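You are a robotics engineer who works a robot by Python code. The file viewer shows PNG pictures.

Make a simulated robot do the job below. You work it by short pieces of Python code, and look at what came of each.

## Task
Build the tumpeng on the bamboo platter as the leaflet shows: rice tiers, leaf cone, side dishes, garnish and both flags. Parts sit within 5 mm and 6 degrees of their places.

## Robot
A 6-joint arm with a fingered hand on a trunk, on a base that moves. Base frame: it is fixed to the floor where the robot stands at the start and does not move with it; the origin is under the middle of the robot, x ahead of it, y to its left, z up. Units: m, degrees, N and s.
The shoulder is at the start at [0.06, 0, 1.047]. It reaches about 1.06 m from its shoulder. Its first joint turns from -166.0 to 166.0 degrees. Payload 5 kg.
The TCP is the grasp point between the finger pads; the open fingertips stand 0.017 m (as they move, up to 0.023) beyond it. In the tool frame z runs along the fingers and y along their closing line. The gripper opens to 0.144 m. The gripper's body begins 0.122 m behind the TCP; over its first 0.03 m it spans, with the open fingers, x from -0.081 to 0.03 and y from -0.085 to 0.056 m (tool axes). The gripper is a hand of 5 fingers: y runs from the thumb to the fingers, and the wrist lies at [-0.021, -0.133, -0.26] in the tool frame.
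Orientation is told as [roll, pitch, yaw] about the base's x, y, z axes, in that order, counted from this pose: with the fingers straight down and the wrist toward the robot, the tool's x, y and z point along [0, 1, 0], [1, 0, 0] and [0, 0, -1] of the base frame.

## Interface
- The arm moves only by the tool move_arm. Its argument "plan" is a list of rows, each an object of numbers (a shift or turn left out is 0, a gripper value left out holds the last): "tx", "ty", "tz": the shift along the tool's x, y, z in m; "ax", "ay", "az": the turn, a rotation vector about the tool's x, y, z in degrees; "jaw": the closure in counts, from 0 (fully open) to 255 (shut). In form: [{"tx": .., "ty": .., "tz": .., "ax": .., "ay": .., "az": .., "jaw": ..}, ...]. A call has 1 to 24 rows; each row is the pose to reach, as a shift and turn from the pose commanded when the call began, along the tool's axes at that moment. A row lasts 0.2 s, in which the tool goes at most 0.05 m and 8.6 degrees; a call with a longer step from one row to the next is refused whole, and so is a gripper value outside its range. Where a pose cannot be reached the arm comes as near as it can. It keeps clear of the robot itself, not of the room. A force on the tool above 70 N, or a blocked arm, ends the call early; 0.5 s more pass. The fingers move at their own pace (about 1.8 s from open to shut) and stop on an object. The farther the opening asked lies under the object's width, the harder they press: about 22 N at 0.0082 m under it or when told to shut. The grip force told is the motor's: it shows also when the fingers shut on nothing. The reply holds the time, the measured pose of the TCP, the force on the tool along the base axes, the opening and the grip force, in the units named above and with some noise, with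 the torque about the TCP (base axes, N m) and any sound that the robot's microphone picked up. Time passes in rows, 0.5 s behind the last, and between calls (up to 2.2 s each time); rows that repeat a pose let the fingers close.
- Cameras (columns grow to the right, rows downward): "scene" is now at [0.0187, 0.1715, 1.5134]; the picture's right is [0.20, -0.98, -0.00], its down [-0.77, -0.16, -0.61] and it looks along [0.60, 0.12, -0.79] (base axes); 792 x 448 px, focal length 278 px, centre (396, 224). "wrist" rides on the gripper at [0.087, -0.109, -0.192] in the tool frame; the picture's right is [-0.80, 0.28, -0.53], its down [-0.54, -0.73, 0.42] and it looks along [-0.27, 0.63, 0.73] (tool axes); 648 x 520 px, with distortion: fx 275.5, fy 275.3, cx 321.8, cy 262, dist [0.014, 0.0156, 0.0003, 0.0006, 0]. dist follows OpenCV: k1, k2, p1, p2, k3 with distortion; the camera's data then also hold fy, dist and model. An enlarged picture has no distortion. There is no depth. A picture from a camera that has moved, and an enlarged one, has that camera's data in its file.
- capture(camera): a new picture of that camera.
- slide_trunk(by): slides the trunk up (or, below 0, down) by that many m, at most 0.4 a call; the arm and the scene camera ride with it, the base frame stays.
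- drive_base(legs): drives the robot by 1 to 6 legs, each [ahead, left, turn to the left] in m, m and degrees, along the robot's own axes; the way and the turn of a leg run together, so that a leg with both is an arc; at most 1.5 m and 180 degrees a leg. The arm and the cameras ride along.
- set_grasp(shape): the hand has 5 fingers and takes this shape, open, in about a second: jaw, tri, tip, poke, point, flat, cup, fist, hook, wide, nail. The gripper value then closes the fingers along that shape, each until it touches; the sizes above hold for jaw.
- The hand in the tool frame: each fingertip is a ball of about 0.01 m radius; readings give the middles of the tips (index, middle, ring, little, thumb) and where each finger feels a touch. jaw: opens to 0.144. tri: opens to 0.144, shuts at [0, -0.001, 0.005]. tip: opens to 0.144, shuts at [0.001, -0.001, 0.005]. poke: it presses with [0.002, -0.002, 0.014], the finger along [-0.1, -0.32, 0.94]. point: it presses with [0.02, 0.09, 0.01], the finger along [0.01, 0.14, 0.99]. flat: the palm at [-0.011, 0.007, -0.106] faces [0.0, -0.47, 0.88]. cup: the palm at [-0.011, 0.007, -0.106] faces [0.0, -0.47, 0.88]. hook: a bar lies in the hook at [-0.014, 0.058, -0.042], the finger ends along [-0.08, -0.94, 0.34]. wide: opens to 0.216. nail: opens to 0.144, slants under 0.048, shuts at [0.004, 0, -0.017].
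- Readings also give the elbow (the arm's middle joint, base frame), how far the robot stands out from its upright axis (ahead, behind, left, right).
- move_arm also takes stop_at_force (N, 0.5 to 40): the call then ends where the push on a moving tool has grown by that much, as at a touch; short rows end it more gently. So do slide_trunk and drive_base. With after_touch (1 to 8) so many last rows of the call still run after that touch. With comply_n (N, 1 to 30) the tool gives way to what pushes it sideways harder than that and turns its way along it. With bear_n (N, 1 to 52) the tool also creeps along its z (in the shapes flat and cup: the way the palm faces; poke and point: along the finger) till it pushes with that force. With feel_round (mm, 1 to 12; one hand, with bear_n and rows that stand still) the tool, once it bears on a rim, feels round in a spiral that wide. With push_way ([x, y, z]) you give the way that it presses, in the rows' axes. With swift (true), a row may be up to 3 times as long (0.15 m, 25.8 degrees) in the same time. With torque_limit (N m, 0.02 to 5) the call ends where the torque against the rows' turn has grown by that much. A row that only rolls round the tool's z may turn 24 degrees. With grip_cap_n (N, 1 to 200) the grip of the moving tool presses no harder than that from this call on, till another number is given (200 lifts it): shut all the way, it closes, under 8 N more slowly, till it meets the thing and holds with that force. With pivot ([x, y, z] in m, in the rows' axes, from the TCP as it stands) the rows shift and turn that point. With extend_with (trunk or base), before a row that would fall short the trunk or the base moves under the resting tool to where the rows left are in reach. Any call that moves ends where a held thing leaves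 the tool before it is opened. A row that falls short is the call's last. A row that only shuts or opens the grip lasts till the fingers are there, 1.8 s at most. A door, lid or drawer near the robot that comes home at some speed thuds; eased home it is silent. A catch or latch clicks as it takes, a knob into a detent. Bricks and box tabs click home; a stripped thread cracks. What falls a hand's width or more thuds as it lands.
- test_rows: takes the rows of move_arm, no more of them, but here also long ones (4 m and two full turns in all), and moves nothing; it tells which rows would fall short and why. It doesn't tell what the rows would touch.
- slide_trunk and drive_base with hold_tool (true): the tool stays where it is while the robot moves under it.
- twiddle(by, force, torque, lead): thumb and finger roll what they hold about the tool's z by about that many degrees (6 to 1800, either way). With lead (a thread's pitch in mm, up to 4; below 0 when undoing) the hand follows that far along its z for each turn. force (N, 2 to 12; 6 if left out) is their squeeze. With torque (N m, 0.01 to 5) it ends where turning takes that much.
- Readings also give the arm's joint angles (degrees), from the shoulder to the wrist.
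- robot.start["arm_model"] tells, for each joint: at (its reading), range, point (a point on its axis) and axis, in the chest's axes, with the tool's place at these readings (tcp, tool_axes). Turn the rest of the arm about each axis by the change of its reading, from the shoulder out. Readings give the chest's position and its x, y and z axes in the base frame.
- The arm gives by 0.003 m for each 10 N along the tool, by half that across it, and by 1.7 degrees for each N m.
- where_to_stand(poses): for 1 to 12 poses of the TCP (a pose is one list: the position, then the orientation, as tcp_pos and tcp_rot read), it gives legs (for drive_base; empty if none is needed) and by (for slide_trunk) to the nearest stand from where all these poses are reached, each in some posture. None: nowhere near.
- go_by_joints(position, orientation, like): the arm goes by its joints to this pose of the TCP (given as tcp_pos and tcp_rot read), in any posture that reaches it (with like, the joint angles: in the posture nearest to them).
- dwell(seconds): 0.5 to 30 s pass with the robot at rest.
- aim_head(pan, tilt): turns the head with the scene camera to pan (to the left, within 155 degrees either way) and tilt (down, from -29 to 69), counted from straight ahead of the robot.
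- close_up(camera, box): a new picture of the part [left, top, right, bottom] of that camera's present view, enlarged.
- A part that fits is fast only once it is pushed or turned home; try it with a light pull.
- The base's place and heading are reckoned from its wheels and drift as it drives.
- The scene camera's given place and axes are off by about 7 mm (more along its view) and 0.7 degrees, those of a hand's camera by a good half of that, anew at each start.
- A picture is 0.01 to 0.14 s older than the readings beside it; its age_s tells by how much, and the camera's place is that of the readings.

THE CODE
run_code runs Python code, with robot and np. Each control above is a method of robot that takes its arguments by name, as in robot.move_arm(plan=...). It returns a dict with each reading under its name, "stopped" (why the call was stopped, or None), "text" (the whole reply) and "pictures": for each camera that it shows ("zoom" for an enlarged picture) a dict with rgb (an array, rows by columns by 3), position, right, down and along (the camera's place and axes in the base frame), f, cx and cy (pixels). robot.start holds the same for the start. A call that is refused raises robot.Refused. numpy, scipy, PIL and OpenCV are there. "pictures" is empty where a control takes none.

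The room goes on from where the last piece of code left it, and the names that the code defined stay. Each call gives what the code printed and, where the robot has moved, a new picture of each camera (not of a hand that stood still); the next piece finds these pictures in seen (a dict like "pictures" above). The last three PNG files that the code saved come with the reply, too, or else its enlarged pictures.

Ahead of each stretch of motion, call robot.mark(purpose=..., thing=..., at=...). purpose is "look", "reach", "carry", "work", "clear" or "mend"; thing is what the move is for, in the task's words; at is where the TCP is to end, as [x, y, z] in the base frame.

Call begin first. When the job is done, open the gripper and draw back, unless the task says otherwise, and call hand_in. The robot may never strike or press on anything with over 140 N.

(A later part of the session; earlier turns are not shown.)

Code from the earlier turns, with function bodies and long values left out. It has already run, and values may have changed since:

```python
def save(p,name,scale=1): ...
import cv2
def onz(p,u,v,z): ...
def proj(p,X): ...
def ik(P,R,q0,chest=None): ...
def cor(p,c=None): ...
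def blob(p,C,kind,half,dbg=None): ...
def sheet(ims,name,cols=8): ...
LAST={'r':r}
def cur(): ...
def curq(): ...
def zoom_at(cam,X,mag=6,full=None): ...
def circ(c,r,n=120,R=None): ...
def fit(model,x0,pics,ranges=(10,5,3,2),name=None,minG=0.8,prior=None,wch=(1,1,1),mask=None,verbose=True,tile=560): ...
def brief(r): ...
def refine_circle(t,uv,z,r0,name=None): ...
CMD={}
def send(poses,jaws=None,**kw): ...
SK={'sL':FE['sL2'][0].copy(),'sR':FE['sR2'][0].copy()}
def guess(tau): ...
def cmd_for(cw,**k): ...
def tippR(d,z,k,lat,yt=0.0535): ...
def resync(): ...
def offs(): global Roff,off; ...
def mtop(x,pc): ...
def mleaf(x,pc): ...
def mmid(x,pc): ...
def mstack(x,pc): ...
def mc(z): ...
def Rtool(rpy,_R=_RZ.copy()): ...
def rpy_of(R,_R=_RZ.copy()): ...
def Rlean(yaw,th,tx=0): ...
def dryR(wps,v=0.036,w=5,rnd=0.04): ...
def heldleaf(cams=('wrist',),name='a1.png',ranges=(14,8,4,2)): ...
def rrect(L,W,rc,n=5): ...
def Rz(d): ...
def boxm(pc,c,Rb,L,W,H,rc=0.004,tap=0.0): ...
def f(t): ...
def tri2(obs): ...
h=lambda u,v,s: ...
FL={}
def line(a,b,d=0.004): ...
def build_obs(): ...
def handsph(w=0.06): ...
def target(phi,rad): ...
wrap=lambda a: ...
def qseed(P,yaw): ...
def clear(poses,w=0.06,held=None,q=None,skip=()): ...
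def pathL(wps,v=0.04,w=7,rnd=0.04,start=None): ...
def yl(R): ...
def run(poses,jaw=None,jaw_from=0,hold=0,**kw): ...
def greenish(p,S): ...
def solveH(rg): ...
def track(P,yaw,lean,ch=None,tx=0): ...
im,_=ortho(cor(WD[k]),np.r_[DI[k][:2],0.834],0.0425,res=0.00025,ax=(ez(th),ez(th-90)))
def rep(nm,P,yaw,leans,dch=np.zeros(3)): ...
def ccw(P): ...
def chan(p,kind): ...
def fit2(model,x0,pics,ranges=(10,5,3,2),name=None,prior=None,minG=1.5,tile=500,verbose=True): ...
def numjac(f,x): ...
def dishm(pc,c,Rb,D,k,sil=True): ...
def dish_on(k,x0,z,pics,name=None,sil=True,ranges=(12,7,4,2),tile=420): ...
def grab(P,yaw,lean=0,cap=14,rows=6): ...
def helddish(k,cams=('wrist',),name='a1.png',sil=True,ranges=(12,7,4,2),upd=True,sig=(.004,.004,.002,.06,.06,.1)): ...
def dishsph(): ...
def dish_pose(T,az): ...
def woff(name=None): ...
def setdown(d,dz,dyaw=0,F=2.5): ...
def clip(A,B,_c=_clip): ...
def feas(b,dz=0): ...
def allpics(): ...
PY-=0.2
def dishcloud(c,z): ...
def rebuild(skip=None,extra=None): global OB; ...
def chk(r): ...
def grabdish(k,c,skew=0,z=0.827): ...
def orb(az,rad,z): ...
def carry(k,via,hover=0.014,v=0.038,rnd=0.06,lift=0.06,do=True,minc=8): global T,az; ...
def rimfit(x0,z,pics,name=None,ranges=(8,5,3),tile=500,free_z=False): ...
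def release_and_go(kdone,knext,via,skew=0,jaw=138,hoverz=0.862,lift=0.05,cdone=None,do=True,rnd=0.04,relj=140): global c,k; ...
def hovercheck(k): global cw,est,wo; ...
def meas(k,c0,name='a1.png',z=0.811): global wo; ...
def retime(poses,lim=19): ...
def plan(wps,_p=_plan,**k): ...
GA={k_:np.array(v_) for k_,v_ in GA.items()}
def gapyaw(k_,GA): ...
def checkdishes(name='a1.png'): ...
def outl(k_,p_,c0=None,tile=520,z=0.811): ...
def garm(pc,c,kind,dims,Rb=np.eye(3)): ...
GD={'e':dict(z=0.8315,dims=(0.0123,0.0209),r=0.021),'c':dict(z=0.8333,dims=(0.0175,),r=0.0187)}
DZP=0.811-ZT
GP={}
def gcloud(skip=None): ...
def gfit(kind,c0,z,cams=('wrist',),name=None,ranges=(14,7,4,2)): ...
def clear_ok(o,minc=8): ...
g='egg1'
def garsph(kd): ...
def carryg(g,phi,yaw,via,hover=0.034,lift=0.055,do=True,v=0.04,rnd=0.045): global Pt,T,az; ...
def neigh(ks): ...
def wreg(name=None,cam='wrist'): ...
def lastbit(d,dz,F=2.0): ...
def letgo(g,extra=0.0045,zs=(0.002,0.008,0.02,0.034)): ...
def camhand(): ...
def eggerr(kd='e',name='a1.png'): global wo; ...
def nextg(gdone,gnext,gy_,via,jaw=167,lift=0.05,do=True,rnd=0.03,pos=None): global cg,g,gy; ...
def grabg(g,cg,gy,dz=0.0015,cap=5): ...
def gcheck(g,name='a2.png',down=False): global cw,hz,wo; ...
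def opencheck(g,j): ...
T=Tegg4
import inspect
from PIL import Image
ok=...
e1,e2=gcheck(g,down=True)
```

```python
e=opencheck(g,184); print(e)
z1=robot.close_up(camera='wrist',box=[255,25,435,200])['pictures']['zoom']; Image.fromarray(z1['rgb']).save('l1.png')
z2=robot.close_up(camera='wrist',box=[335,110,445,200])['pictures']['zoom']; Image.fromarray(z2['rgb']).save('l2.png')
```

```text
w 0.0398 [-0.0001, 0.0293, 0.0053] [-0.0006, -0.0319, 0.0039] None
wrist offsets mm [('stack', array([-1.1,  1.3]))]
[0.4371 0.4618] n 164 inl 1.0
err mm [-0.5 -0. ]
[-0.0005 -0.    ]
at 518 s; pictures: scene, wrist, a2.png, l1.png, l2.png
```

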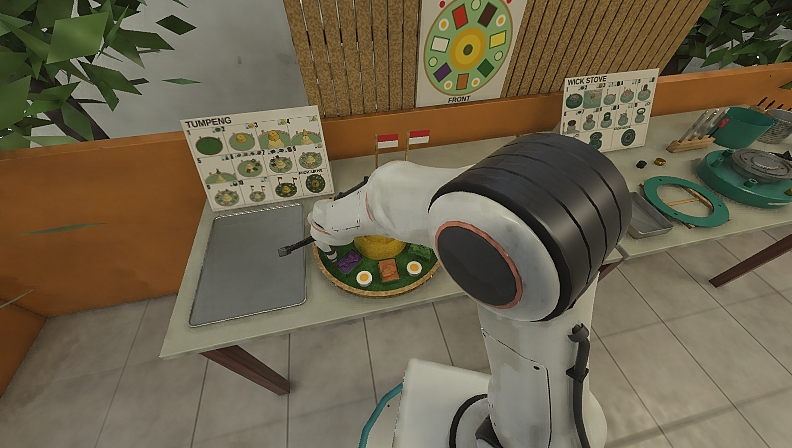

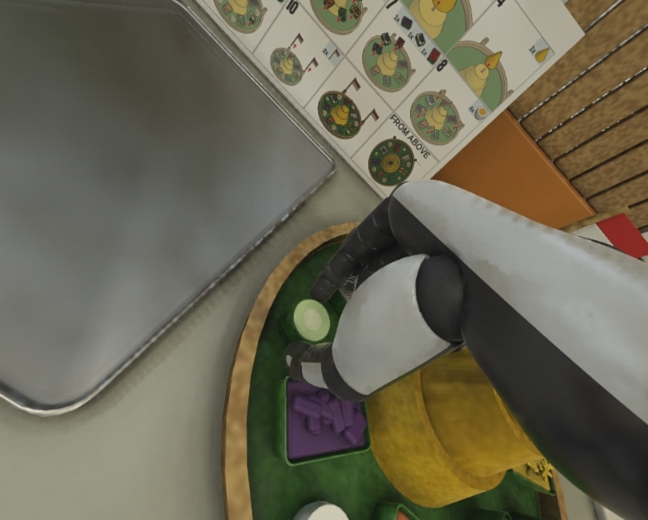

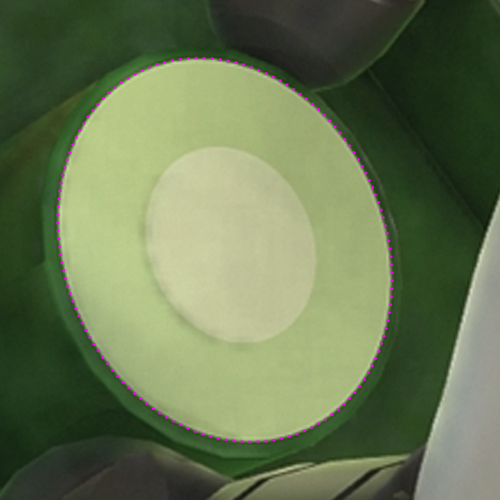

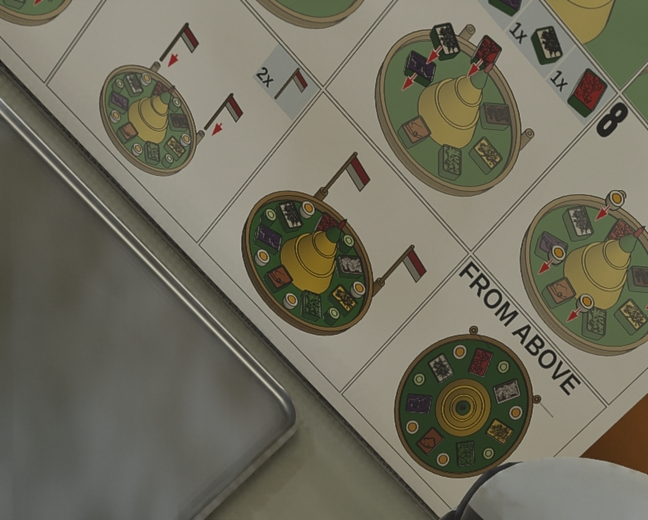

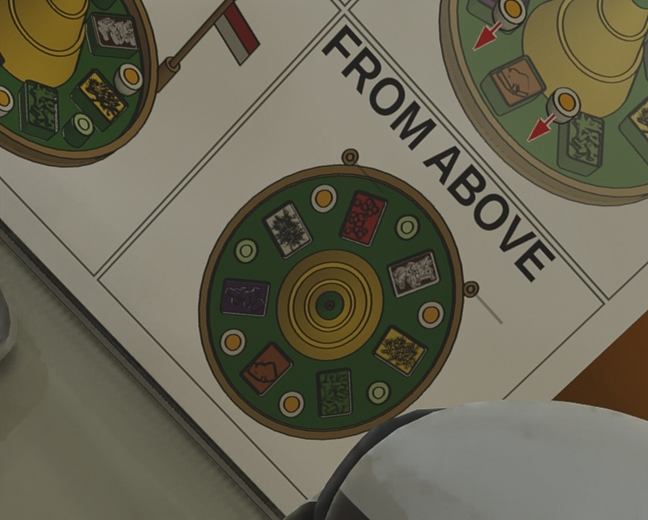

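```python
GA.pop('cuc3',None); GP['cuc3']=T[:2].copy()
ch=np.array(LAST['r']['chest position']); print(ch,curq(),{k:v for k,v in LAST['r'].items() if k not in('text','pictures')})
for nm,X in (('f1',FL['top1']),('f2',FL['top2']),('sL',SK['sL']),('sR',SK['sR'])):
    for z_ in (1.0,1.055):
        for dz_ in (0,0.06,0.12):
            q=np.array([-np.degrees(np.arctan2(X[1],X[0]-0.06)),40,60,0,60,0.]); q,e=ik(np.r_[X[:2],z_],Rlean(24,0),q,ch+[0,0,dz_]); print(nm,z_,dz_,q.round(),round(e,1))
```

```text
[ 0.0054 -0.0012  1.0467] [-53.2  18.  118.3 -56.9  14.5  62.1] {'stopped': None, 't': 517.9, 'tcp_pos': [0.4373, 0.4597, 0.84], 'tcp_rot': [-0.2, -0.2, 36.5], 'force': [0.2, -0.9, -1.2], 'mean force': [0.03, 0.05, 0.13], 'wrist_torque': [0.01, -0.01, 0.03], 'width': 0.0398, 'grasp_force': 0.1, 'shape': 'tip', 'fingertips': [[-0.0001, 0.0293, 0.0053], [-0.0117, -0.0046, -0.0738], [-0.0357, -0.0097, -0.0822], [-0.0514, -0.012, -0.091], [-0.0006, -0.0319, 0.0039]], 'joint angles': [-53.2, 18.0, 0.0, 118.3, -56.9, 14.5, 62.1], 'elbow': [0.1524, 0.1139, 1.3697], "joints allow a turn about the tool's z of": [200.0, 0.0], 'trunk travel left (down, up)': [-0.456, 0.134], 'robot x, y, heading': [0.0103, 0.0008, -0.3], 'stands out': [0.509, 0.319, 0.523, 0.319], 'chest position': [0.0054, -0.0012, 1.0467], 'chest axes': [[1.0, -0.0027, -0.0005], [0.0027, 1.0, -0.0016], [0.0005, 0.0016, 1.0]], 'head pan, tilt': [12.0, 50.1]}
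f1 1.0 0 [-28.  47.  48. -18.  56.  -9.] 0.0
f1 1.0 0.06 [-28.  48.  55. -16.  47.  -6.] 0.0
f1 1.0 0.12 [-28.  51.  59. -14.  39.  -3.] 0.0
f1 1.055 0 [-28.  49.  38. -21.  66. -13.] 0.0
f1 1.055 0.06 [-28.  47.  48. -18.  55.  -9.] 0.0
f1 1.055 0.12 [-28.  48.  55. -16.  46.  -6.] 0.0
f2 1.0 0 [-19.  48.  47. -11.  57. -22.] 0.0
f2 1.0 0.06 [-19.  49.  54.  -8.  47. -20.] 0.0
f2 1.0 0.12 [-19.  51.  58.  -5.  40. -18.] 0.0
f2 1.055 0 [-19.  49.  37. -15.  67. -24.] 0.0
f2 1.055 0.06 [-19.  48.  48. -11.  56. -21.] 0.0
f2 1.055 0.12 [-19.  49.  54.  -8.  47. -20.] 0.0
sL 1.0 0 [-45.  35.  68. -32.  51.  17.] 0.0
sL 1.0 0.06 [-45.  37.  73. -32.  43.  23.] 0.0
sL 1.0 0.12 [-45.  41.  76. -34.  35.  30.] 0.0
sL 1.055 0 [-45.  34.  61. -32.  59.  12.] 0.0
sL 1.055 0.06 [-45.  35.  68. -32.  50.  18.] 0.0
sL 1.055 0.12 [-45.  38.  73. -32.  42.  24.] 0.0
sR 1.0 0 [-19.  27.  80.  -6.  42. -19.] 0.0
sR 1.0 0.06 [-19.  30.  84.  -2.  34. -18.] 0.0
sR 1.0 0.12 [-19.  34.  87.   1.  26. -18.] 0.0
sR 1.055 0 [-19.  26.  74.  -9.  50. -20.] 0.0
sR 1.055 0.06 [-19.  28.  80.  -6.  41. -19.] 0.0
sR 1.055 0.12 [-19.  30.  84.  -2.  33. -18.] 0.0
at 518 s; pictures: none, as the robot has not moved
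```

```python
rebuild(extra=gcloud())
FY=PY; y0,l0=yl(CMD['R']); t1=FL['top1']
ps_=[(CMD['P']+[0,0,0.006],CMD['R'])]+plan([(CMD['P']+[0,0,0.07],y0,0),(np.array([0.56,0.465,1.03]),30,0),(np.r_[t1[:2]-[0.03,-0.01],1.06],FY,0),(np.r_[t1[:2],1.035],FY,0)],v=0.044,rnd=0.04)
o,q=clear(ps_,w=0.042); o2=clear(ps_[3:],w=0.042,q=clear(ps_[:3])[1])[0]; print(o,o2,q.round(),(ps_[1][0]-CMD['P']).round(4),(ps_[2][0]-CMD['P']).round(4))
if clear_ok(o) and min(o2['dishes'],o2['garnish'])>5:
    robot.mark(purpose='reach',thing='flag',at=[float(t1[0]),float(t1[1]),1.003])
    r=chk(run(ps_,jaw=212,jaw_from=5,hold=2)); brief(r)
    zw=zoom_at('wrist',t1,4); zs=zoom_at('scene',t1-[0,0,0.06],4)
    save(zw['rgb'],'a1.png'); save(zs['rgb'],'a2.png'); print(proj(cor(zw),t1),proj(cor(zs),t1))
```

```text
{'n': 14, 'ik': 0.0, 'dq': 15, 'm5': 15, 'tump': 47, 'rim': 23, 'flag1': 25, 'flag2': 89, 'leaflet': 155, 'dishes': 4, 'garnish': -2} {'n': 11, 'ik': 0.0, 'dq': 11, 'm5': 27, 'tump': 68, 'rim': 103, 'flag1': 25, 'flag2': 89, 'leaflet': 155, 'dishes': 77, 'garnish': 83} [-28.  48.  42. -20.  62. -11.] [0.     0.     0.0212] [0.0051 0.0002 0.063 ]
t 522.1 pos [0.7941, 0.4035, 1.0354] [0.0, 0.2, 24.0] meanF  [-0.02, 0.04, -0.1] F [0.4, -0.4, -0.5] T [-0.02, 0.04, -0.02] w 0.0231 gf 0.1 None
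   tips [[0.0008, 0.0226, 0.0062], [-0.0121, -0.0055, -0.0669], [-0.0357, -0.0097, -0.0789], [-0.0522, -0.012, -0.087], [-0.0003, -0.0232, 0.004]] 
   touch None
[[323.8315 260.6961]] [[391.8777 161.729 ]]
at 522 s; pictures: scene, wrist, a1.png, a2.png
```

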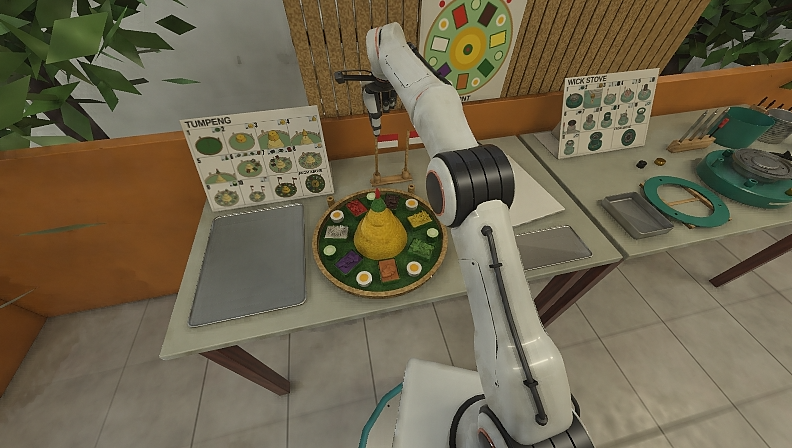

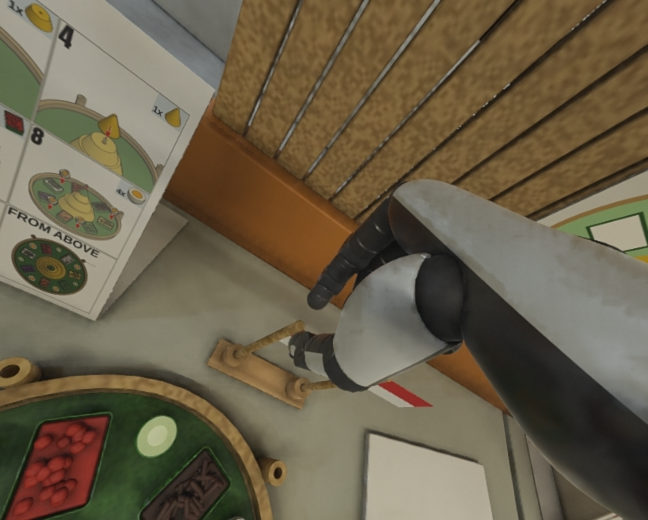

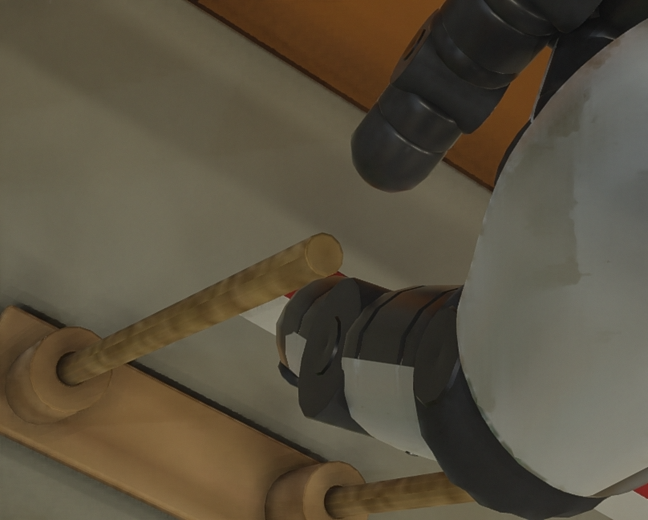

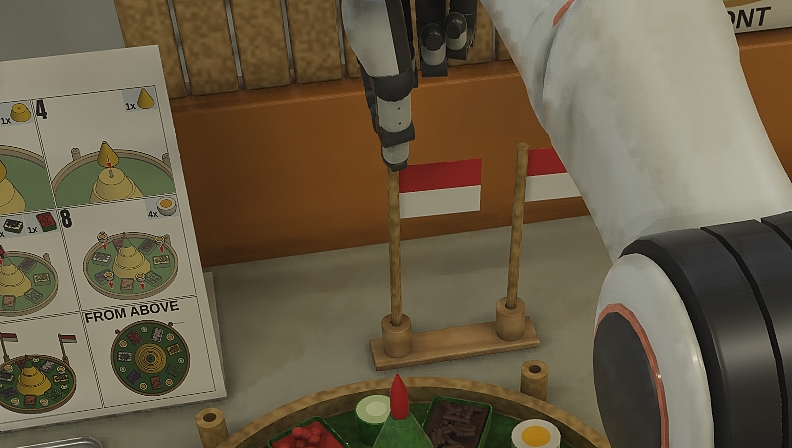

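```python
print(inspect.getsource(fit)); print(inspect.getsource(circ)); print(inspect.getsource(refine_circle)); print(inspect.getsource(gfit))
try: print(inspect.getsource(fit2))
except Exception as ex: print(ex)
for k in GP:
    try:
        b=gfit(k[0],GP[k],GD[k[0]]['z']+DZP,('scene',),[])[0]; print(k,((b-GP[k])*1000).round(1))
    except Exception as ex: print(k,ex)
zt_=zoom_at('wrist',t1,6); zb_=zoom_at('wrist',FL['h1'],6); zs_=zoom_at('scene',t1-[0,0,0.09],6)
save(np.hstack([zt_['rgb'],zb_['rgb']]),'a1.png'); save(zs_['rgb'],'a2.png')
```

```text
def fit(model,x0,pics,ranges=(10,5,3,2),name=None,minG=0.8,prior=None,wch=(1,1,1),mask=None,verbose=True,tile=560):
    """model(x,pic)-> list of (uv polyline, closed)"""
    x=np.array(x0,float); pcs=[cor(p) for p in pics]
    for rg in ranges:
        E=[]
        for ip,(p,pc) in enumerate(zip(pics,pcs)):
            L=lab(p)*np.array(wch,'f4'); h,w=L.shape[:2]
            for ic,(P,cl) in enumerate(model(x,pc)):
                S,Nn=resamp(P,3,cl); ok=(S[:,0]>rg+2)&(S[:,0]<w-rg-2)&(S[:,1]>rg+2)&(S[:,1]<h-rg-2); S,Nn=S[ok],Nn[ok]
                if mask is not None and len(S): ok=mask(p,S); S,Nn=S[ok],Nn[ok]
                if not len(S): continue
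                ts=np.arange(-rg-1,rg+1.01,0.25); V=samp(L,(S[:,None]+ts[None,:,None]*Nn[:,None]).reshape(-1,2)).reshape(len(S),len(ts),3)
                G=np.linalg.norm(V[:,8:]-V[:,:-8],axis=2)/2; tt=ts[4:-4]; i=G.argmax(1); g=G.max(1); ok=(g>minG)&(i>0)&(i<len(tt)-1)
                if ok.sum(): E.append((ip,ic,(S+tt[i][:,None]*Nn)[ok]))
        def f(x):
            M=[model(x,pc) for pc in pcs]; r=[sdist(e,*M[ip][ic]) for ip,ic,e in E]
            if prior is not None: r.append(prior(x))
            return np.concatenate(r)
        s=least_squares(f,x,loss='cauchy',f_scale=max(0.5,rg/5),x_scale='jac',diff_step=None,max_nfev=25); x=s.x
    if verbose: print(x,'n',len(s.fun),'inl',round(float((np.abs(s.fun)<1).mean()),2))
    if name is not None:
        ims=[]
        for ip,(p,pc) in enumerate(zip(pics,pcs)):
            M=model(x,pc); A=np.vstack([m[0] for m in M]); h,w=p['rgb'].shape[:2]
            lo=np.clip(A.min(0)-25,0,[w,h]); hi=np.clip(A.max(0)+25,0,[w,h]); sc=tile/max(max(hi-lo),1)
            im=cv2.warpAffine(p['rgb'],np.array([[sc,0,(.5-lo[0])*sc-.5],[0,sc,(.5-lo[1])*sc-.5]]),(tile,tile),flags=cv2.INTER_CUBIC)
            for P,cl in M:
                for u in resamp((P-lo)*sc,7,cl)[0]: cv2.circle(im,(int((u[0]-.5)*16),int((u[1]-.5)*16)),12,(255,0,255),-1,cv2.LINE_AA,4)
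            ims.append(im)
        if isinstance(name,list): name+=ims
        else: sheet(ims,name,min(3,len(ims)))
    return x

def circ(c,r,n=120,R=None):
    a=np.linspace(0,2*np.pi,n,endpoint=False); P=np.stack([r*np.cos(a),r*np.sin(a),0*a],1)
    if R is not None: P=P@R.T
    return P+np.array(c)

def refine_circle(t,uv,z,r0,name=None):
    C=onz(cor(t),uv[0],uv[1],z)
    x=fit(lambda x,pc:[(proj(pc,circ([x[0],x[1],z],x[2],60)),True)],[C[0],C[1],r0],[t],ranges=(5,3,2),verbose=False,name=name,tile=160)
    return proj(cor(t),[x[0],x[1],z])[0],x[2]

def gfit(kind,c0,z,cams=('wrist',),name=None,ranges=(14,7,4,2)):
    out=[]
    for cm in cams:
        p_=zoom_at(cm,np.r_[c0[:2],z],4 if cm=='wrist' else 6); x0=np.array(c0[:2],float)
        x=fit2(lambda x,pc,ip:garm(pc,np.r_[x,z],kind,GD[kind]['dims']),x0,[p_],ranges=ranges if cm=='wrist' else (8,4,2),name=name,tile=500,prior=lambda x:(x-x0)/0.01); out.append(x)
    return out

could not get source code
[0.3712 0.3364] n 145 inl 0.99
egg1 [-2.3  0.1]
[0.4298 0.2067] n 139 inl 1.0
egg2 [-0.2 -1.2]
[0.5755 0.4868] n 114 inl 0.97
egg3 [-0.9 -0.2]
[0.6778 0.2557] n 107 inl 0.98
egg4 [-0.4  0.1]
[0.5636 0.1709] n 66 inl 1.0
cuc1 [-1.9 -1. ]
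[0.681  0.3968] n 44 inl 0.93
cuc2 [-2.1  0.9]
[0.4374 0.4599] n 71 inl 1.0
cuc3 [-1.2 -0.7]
at 522 s; pictures: a1.png, a2.png
```

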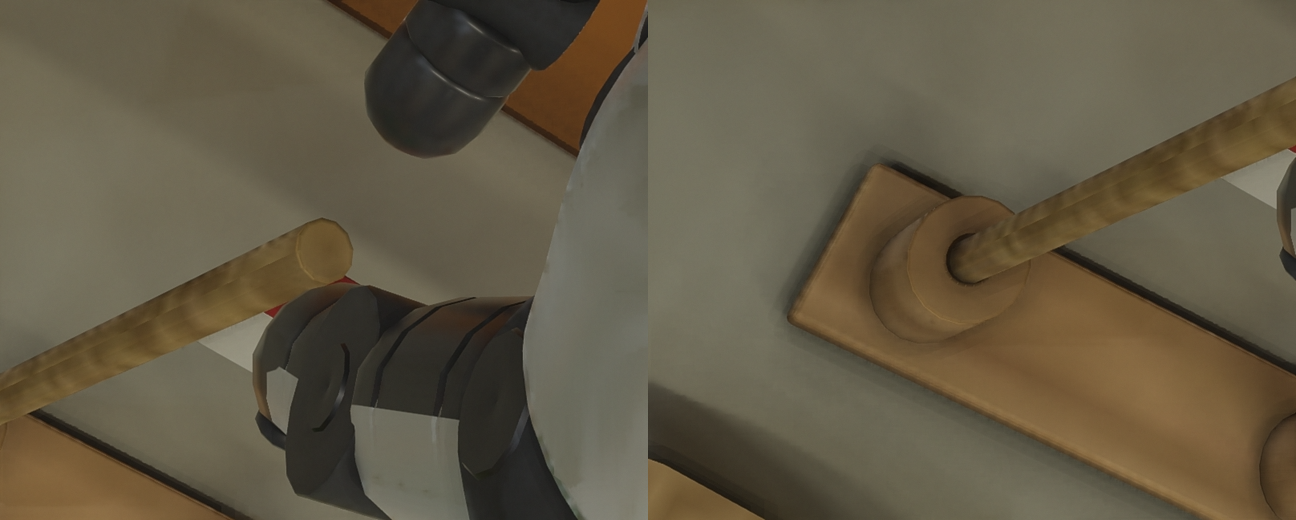

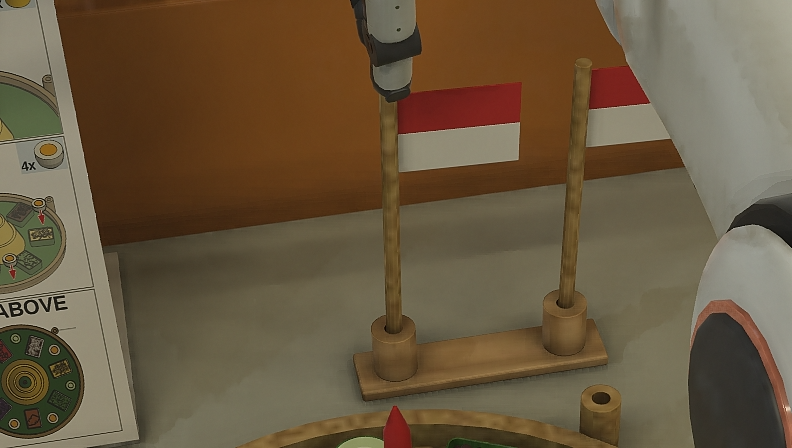

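```python
def sil(pc,A,B,r):
    A=np.array(A,float);B=np.array(B,float); u=(B-A)/np.linalg.norm(B-A); d=A-pc['position']; d=d-u*(d@u); D=np.linalg.norm(d); d/=D; n=np.cross(d,u)
    s=r/D; c=np.sqrt(1-s*s)
    return [(proj(pc,np.array([A+r*(sg*c*n-s*d),B+r*(sg*c*n-s*d)])),False) for sg in (-1,1)]
def pole_m(x,pc,za=0.85,zb=0.995):
    A=np.r_[x[0:2],0.841];B=np.r_[x[2:4],1.01]; f=lambda z:A+(B-A)*(z-0.841)/(1.01-0.841)
    return sil(pc,f(za),f(zb),x[4])
x0=np.r_[FL['h1'][:2],t1[:2],0.004]
ims=[]
xp=fit(lambda x,pc:pole_m(x,pc,0.86,0.945 if pc['position'][2]>1.4 else 0.995),x0,[zt_,zb_,zs_],ranges=(10,6,3,2),name=ims,tile=500)
xc=fit(lambda x,pc:[(proj(pc,circ([x[0],x[1],1.0098],x[2],60)),True)],[*t1[:2],0.0048],[zt_],ranges=(8,4,2),name=ims,tile=500)
xh=fit(lambda x,pc:[(proj(pc,circ([x[0],x[1],0.841],x[2],60)),True),(proj(pc,circ([x[0],x[1],0.841],x[3],60)),True)],[*FL['h1'][:2],0.0058,0.014],[zb_],ranges=(8,4,2),name=ims,tile=500)
sheet(ims,'a1.png',3); print(camhand()[0],cur()[0],CMD['P'])
```

```text
[0.7958 0.4073 0.7983 0.4018 0.0049] n 492 inl 0.99
[0.7958 0.4025 0.0049] n 62 inl 0.97
[0.7945 0.4081 0.0055 0.014 ] n 136 inl 0.85
[0.7948 0.4023 1.0341] [0.7941 0.4035 1.0354] [0.7947 0.4015 1.035 ]
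at 522 s; pictures: a1.png
```

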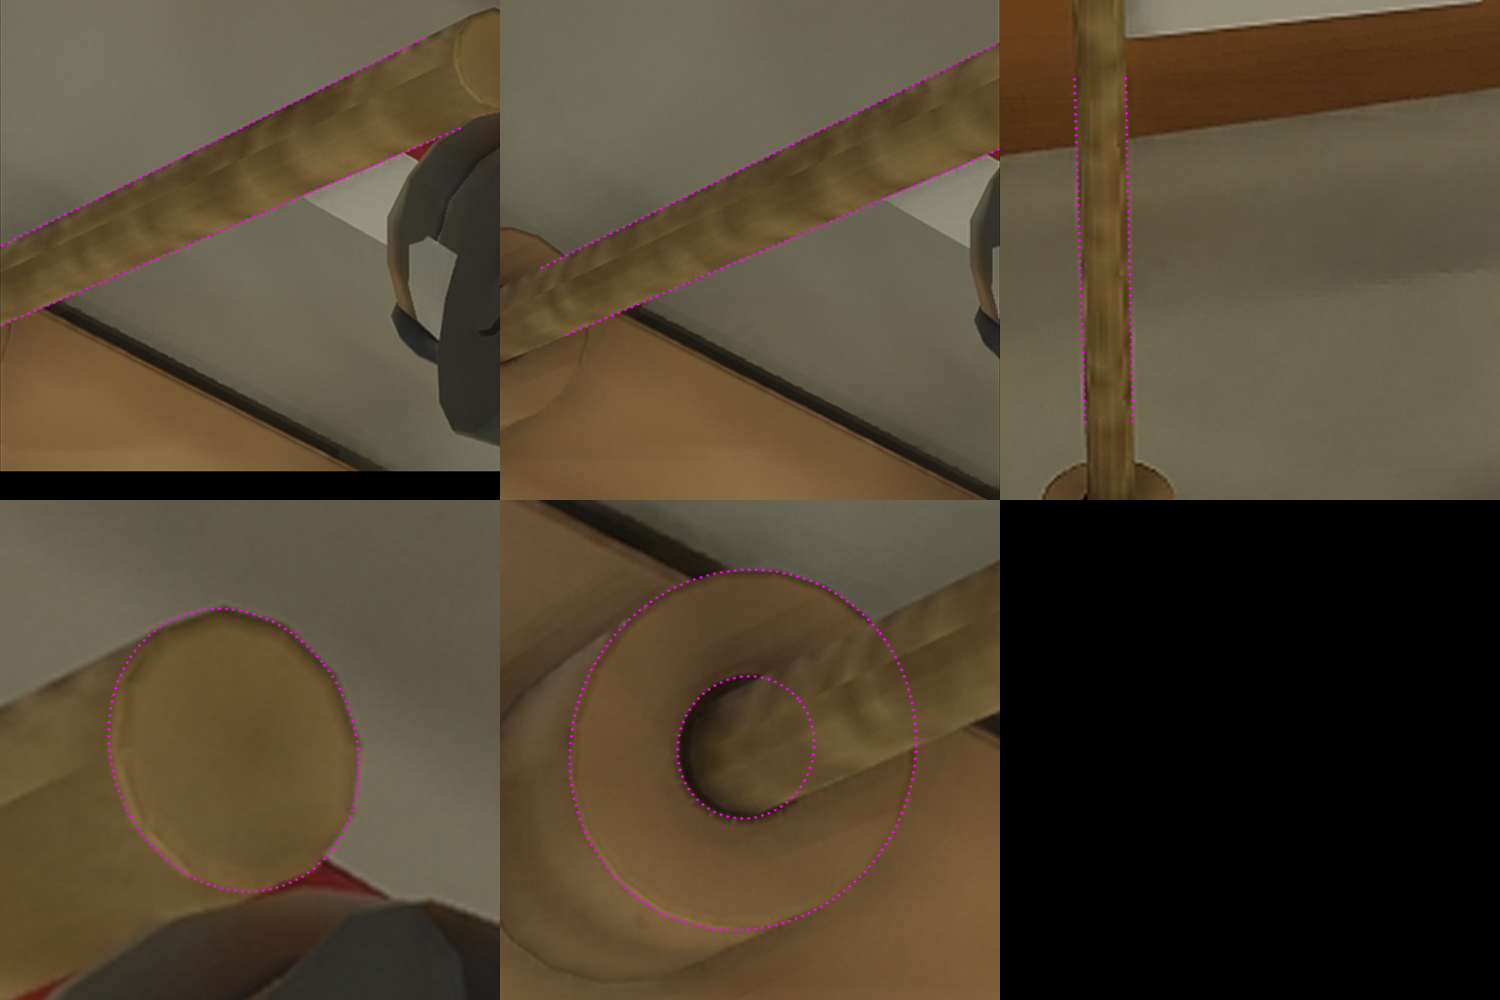

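```python
ims=[]
zz=[]
for k in ('sL','sR'):
    z_=zoom_at('wrist',SK[k],6); zz.append(z_['rgb'])
    C=SK[k]
    o_=blob(z_,C,'dark',0.02,None); C=onz(cor(z_),*o_[0],C[2])
    x=fit(lambda x,pc:[(proj(pc,circ([x[0],x[1],C[2]],x[2],60)),True),(proj(pc,circ([x[0],x[1],C[2]],x[3],60)),True)],[*C[:2],0.0054,0.012],[z_],ranges=(8,4,2),name=ims,tile=500); print(k,x.round(5),SK[k])
save(np.hstack(zz),'a1.png'); sheet(ims,'a2.png',2)
im=z1['rgb'][10:190,140:330]; save(cv2.resize(im,None,fx=5,fy=5,interpolation=cv2.INTER_CUBIC),'l1.png')
```

```text
Traceback (most recent call last):
  File "code195", line 6, in <module>
    o_=blob(z_,C,'dark',0.02,None); C=onz(cor(z_),*o_[0],C[2])
                                                   ~~^^^
TypeError: 'NoneType' object is not subscriptable
at 522 s; pictures: 1526_zoom.png
```

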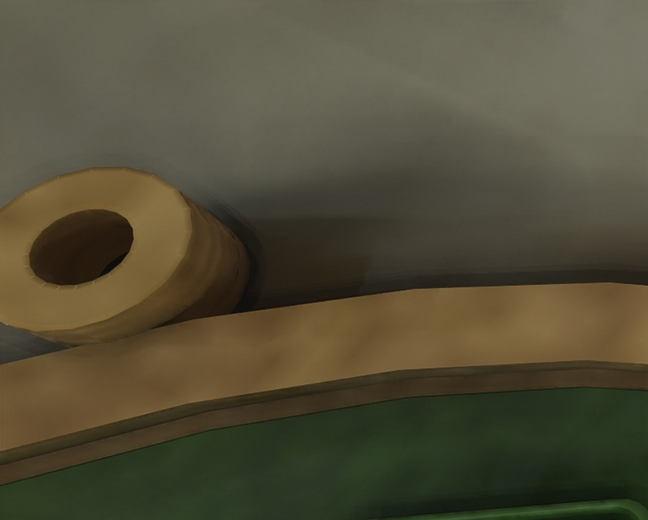

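```python
ims=[]; zz=[]
def ringfit(z_,C,name=None,rg=(12,6,3,2)):
    return fit(lambda x,pc:[(proj(pc,circ([x[0],x[1],C[2]],x[2],60)),True),(proj(pc,circ([x[0],x[1],C[2]],x[3],60)),True)],[*C[:2],0.0055,0.012],[z_],ranges=rg,name=name,tile=500)
for k in ('sL','sR'):
    z_=zoom_at('wrist',SK[k],6); zz.append(z_['rgb']); C=SK[k]; print(proj(cor(z_),C))
    if k=='sL': C=onz(cor(z_),81,247,C[2])
    x=ringfit(z_,C,ims); print(k,np.round(x*1000,2),SK[k])
save(np.hstack(zz),'a1.png'); sheet(ims,'a2.png',2)
im=z1['rgb'][10:190,140:330]; save(cv2.resize(im,None,fx=5,fy=5,interpolation=cv2.INTER_CUBIC),'l1.png')
```

```text
[[ 83.9688 250.6059]]
[0.6328 0.5294 0.0055 0.0119] n 250 inl 0.97
sL [632.81 529.4    5.52  11.91] [0.6327 0.5288 0.8501]
[[324.7839 264.1458]]
[0.7467 0.2696 0.0055 0.0119] n 192 inl 0.95
sR [746.67 269.62   5.52  11.94] [0.747  0.2688 0.8501]
at 522 s; pictures: a1.png, a2.png, l1.png
```

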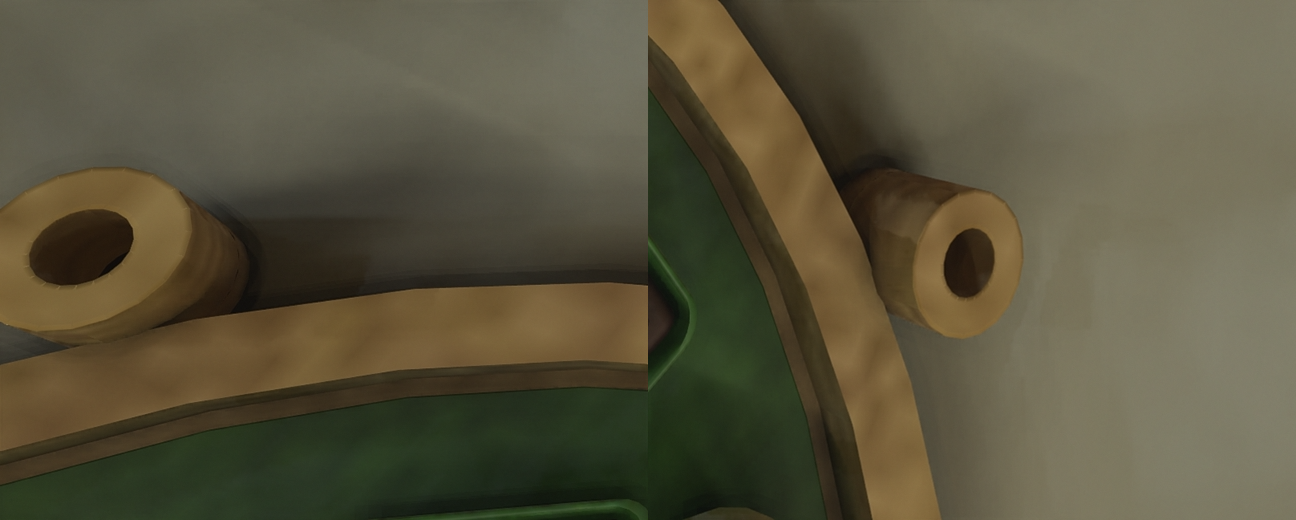

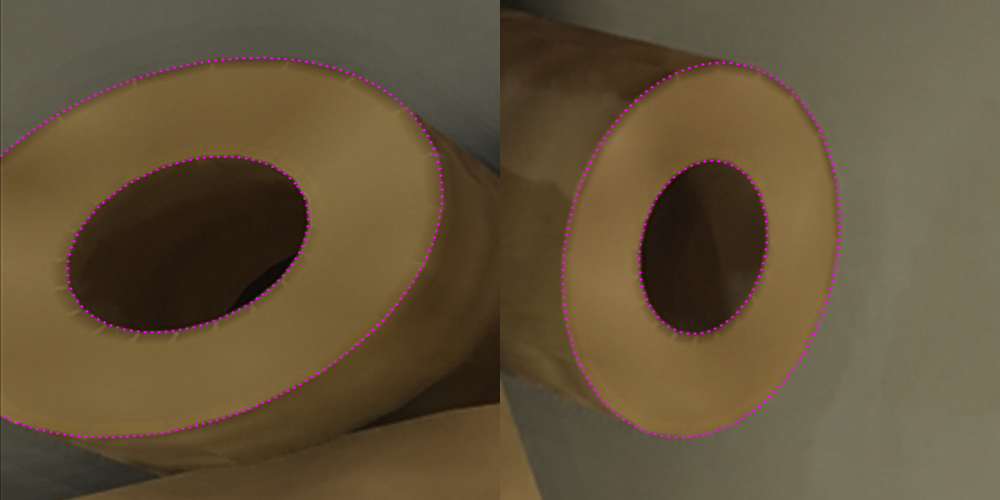

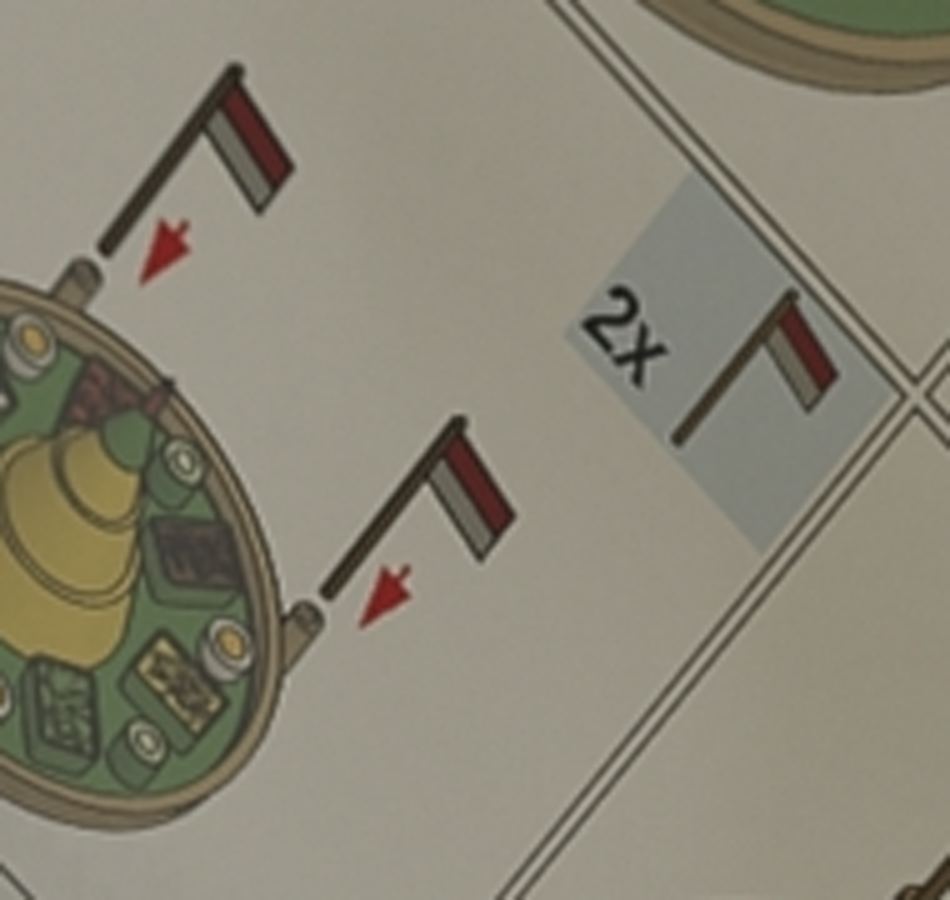

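```python
SK['sL']=np.array([0.6328,0.5291,0.8501]); SK['sR']=np.array([0.7468,0.2693,0.8501])
Pc,R=camhand(); P,_=cur()
top=np.array([0.7963,0.4023,1.0093]); hole=np.array([0.7945,0.4081,0.841]); piv=hole-[0,0,0.015]
u=(top-piv)/np.linalg.norm(top-piv); print('lean',np.degrees(np.arccos(u[2])),np.degrees(np.arctan2(u[1],u[0])))
Rg=Rlean(24.3,1.85); grip=top-u*0.013; off=CMD['P']-Pc; off[2]=0
Pg=grip-Rg@[0,-0.0005,0.005]+off; print(Pg,Rg[:,2],-u)
P0=CMD['P'].copy(); Pm=Pg+u*0.02
r=chk(send([(Pm,Rg),(Pg+u*0.008,Rg),(Pg+u*0.002,Rg),(Pg,Rg),(Pg,Rg)])); brief(r)
zt2=zoom_at('wrist',top,6); ims=[]
xc2=fit(lambda x,pc:[(proj(pc,circ([x[0],x[1],top[2]],x[2],60)),True)],[*top[:2],0.0049],[zt2],ranges=(12,6,4,2),name=ims,tile=520)
X=tri2([(zt_,proj(cor(zt_),[xc[0],xc[1],1.0098])[0]),(zt2,proj(cor(zt2),[xc2[0],xc2[1],top[2]])[0])]); print('tri',X)
Pc,R=camhand(); print('top in tool',R.T@(np.r_[xc2[:2],top[2]]-Pc),Pc,CMD['P'])
save(np.hstack([zt2['rgb'],ims[0]]),'a1.png'); save(zoom_at('scene',top,6)['rgb'],'a2.png')
```

```text
lean 1.8975655940373295 -72.75854060105988
[0.7966 0.402  1.0013] [-0.0133  0.0294 -0.9995] [-0.0098  0.0316 -0.9995]
t 523.2 pos [0.7957, 0.4032, 0.9996] [2.0, 0.0, 24.3] meanF None F [0.3, -0.6, -0.3] T [0.0, -0.01, -0.01] w 0.0231 gf 0.0 None
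   tips [[0.0008, 0.0226, 0.0062], [-0.0121, -0.0055, -0.0669], [-0.0357, -0.0097, -0.0789], [-0.0522, -0.012, -0.087], [-0.0003, -0.0232, 0.004]] 
   touch None
[0.7949 0.4026 0.005 ] n 67 inl 0.91
tri (array([0.8041, 0.4006, 0.9962]), [0.1, 0.1])
top in tool [ 0.0002 -0.0006 -0.0101] [0.7955 0.403  0.9992] [0.7966 0.402  1.0013]
at 523 s; pictures: scene, wrist, a1.png, a2.png
```

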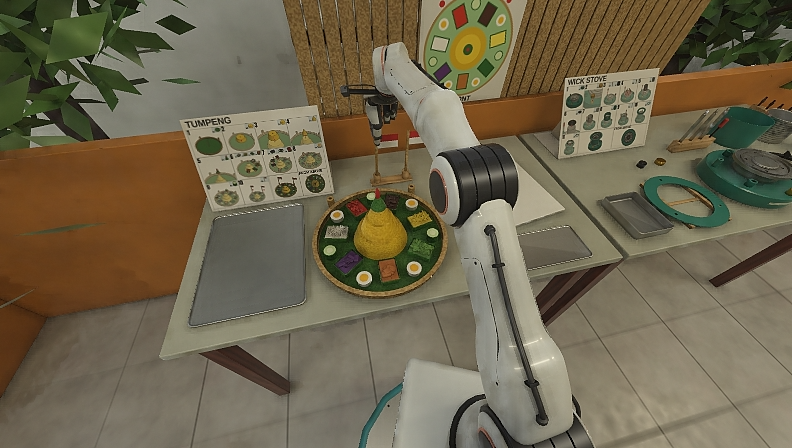

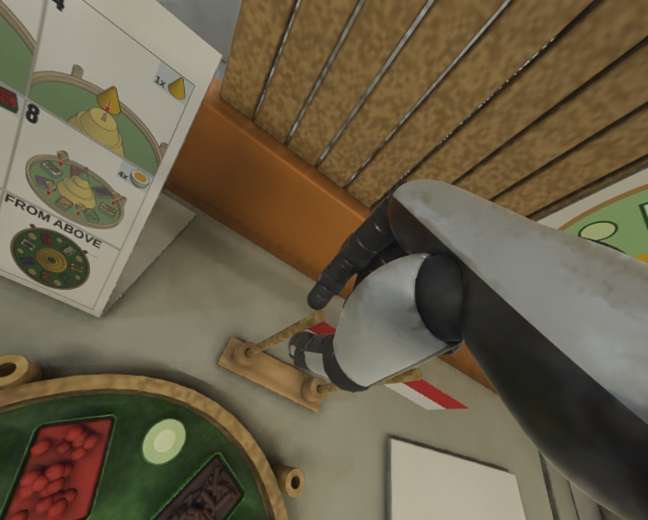

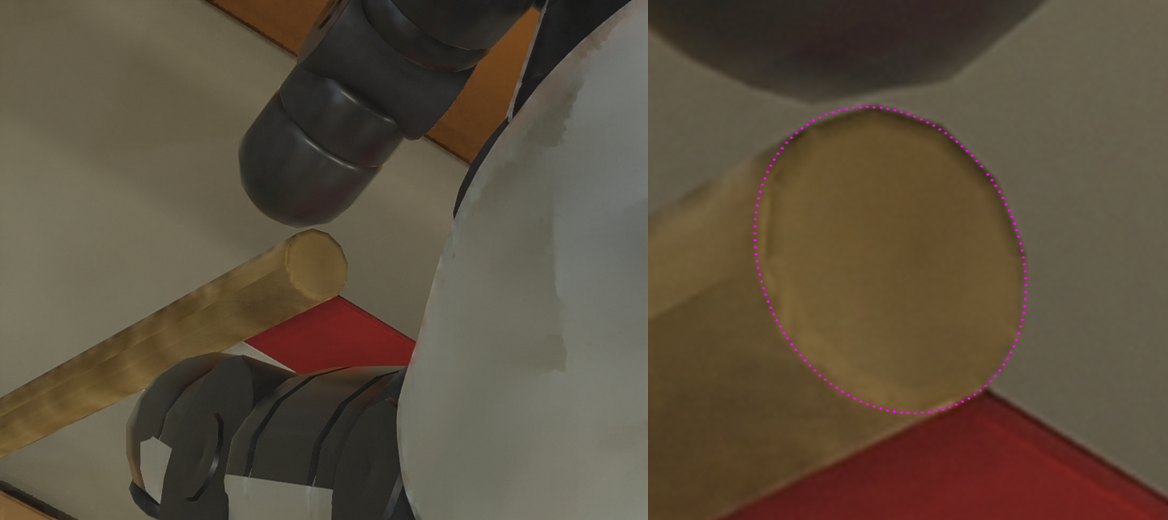

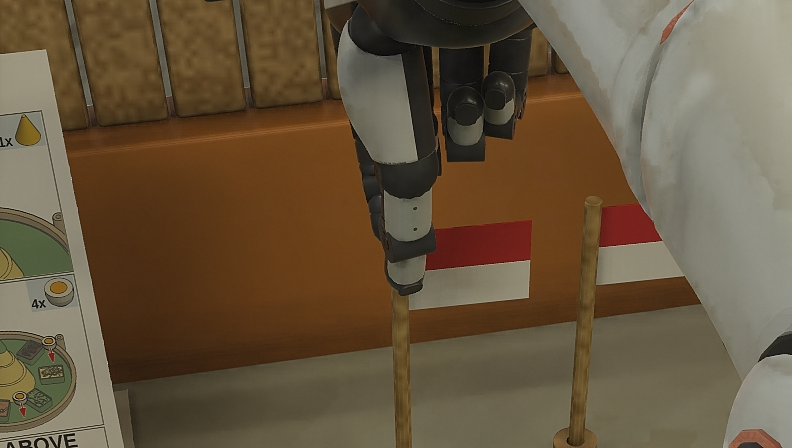

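```python
r=chk(send([(CMD['P'],CMD['R'])]*2,[255]*2,grip_cap_n=7)); brief(r)
zt3=zoom_at('wrist',top,6); zb3=zoom_at('wrist',hole,6); ims=[]
xc3=fit(lambda x,pc:[(proj(pc,circ([x[0],x[1],top[2]],x[2],60)),True)],[*xc2[:2],0.0049],[zt3],ranges=(12,6,4,2),name=ims,tile=520)
Pc,R=camhand(); print('top in tool',R.T@(np.r_[xc3[:2],top[2]]-Pc),Pc,CMD['P'])
save(np.hstack([zt3['rgb'],zb3['rgb']]),'a1.png'); save(zoom_at('scene',top-[0,0,0.1],6)['rgb'],'a2.png')
```

```text
t 524.9 pos [0.7958, 0.4034, 1.0001] [2.0, 0.0, 24.3] meanF  [-0.12, 0.05, 0.02] F [-0.8, 0.3, 0.0] T [0.01, 0.0, 0.01] w 0.0071 gf 6.8 None
   tips [[0.0018, 0.0123, 0.0047], [-0.0122, -0.0049, -0.0784], [-0.0346, -0.0094, -0.0881], [-0.0512, -0.0098, -0.0961], [-0.0005, -0.0134, 0.0038]] 
   touch  [[-0.0004, 0.0052, 0.0047], -, -, -, [-0.0002, -0.0048, 0.0038]]
[0.7961 0.4021 0.0049] n 64 inl 0.8
top in tool [-0.0009  0.0001 -0.0098] [0.7955 0.4031 0.9996] [0.7966 0.402  1.0013]
at 525 s; pictures: scene, wrist, a1.png, a2.png
```

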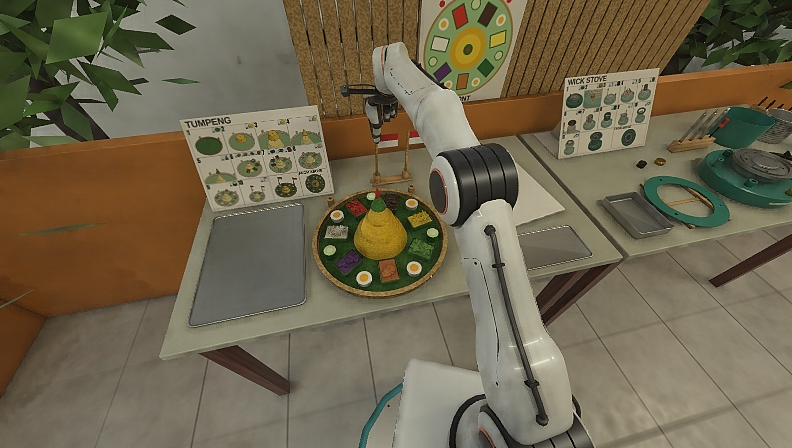

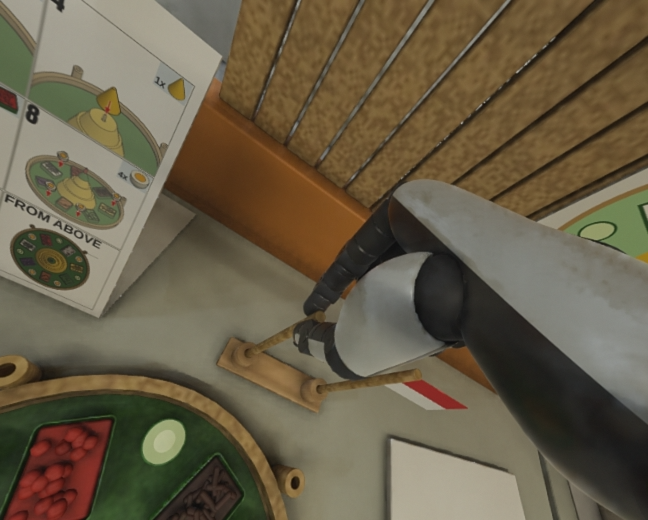

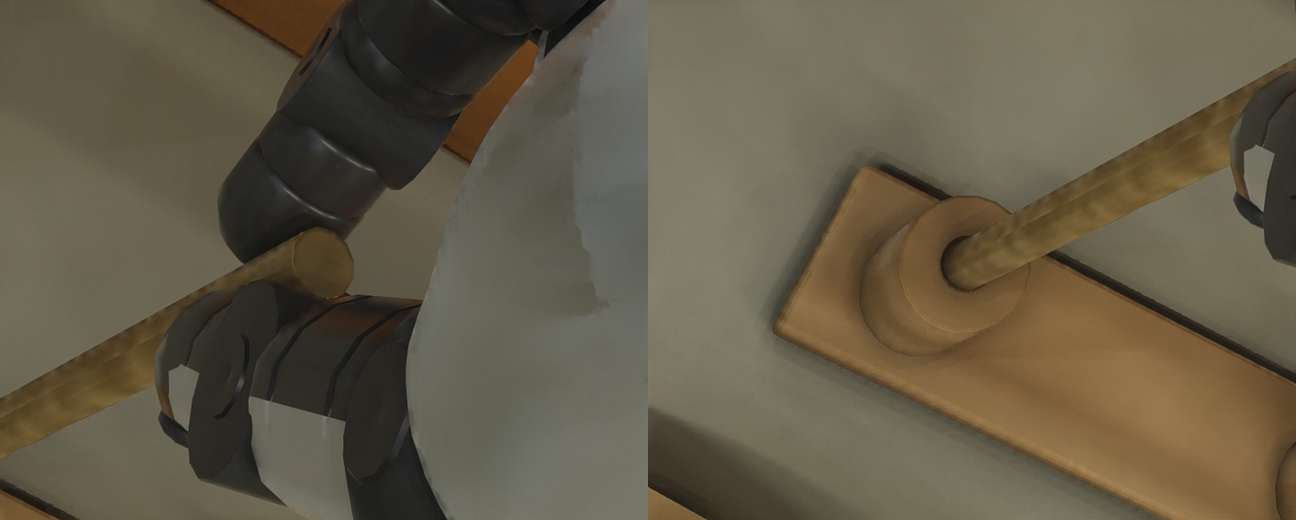

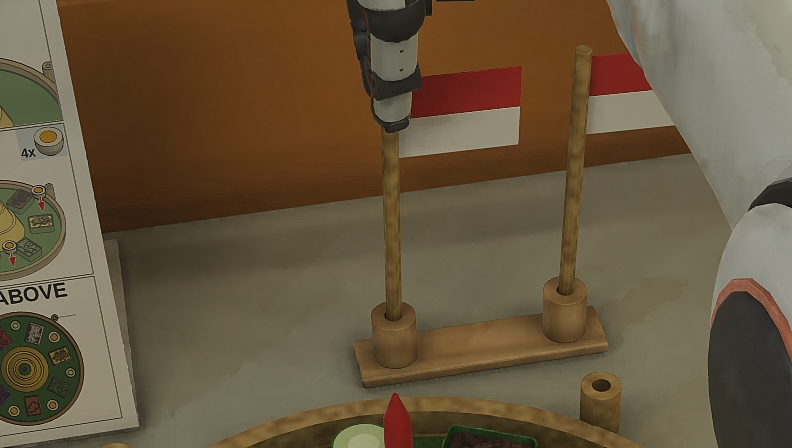

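```python
robot.mark(purpose='carry',thing='flag',at=[float(SK['sL'][0]),float(SK['sL'][1]),1.002])
Rv=Rlean(24.0,0); P0=CMD['P'].copy(); Rg=CMD['R'].copy(); sh=np.array([-0.0014,0.0055,0])
r=chk(send([(P0+sh*0.7,Rlean(24.1,0.55)),(P0+sh+[0,0,0.002],Rv),(P0+sh+[0,0,0.008],Rv),(P0+sh+[0,0,0.016],Rv),(P0+sh+[0,0,0.024],Rv)])); brief(r)
zb4=zoom_at('wrist',hole,6); zs4=zoom_at('scene',top-[0,0,0.09],6); save(np.hstack([zb4['rgb'][:448],zs4['rgb']]),'a1.png')
```

```text
t 526.4 pos [0.7953, 0.4081, 1.0237] [-0.1, 0.0, 24.3] meanF None F [-0.1, -0.3, -0.5] T [0.05, -0.01, 0.0] w 0.0072 gf 6.6 None
   tips [[0.0018, 0.0123, 0.0047], [-0.012, -0.0028, -0.0839], [-0.0366, -0.0069, -0.0921], [-0.0517, -0.0081, -0.0996], [-0.0005, -0.0134, 0.0038]] 
   touch  [[-0.0003, 0.0048, 0.0056], -, -, -, [-0.0007, -0.0056, 0.0042]]
at 526 s; pictures: scene, wrist, a1.png
```

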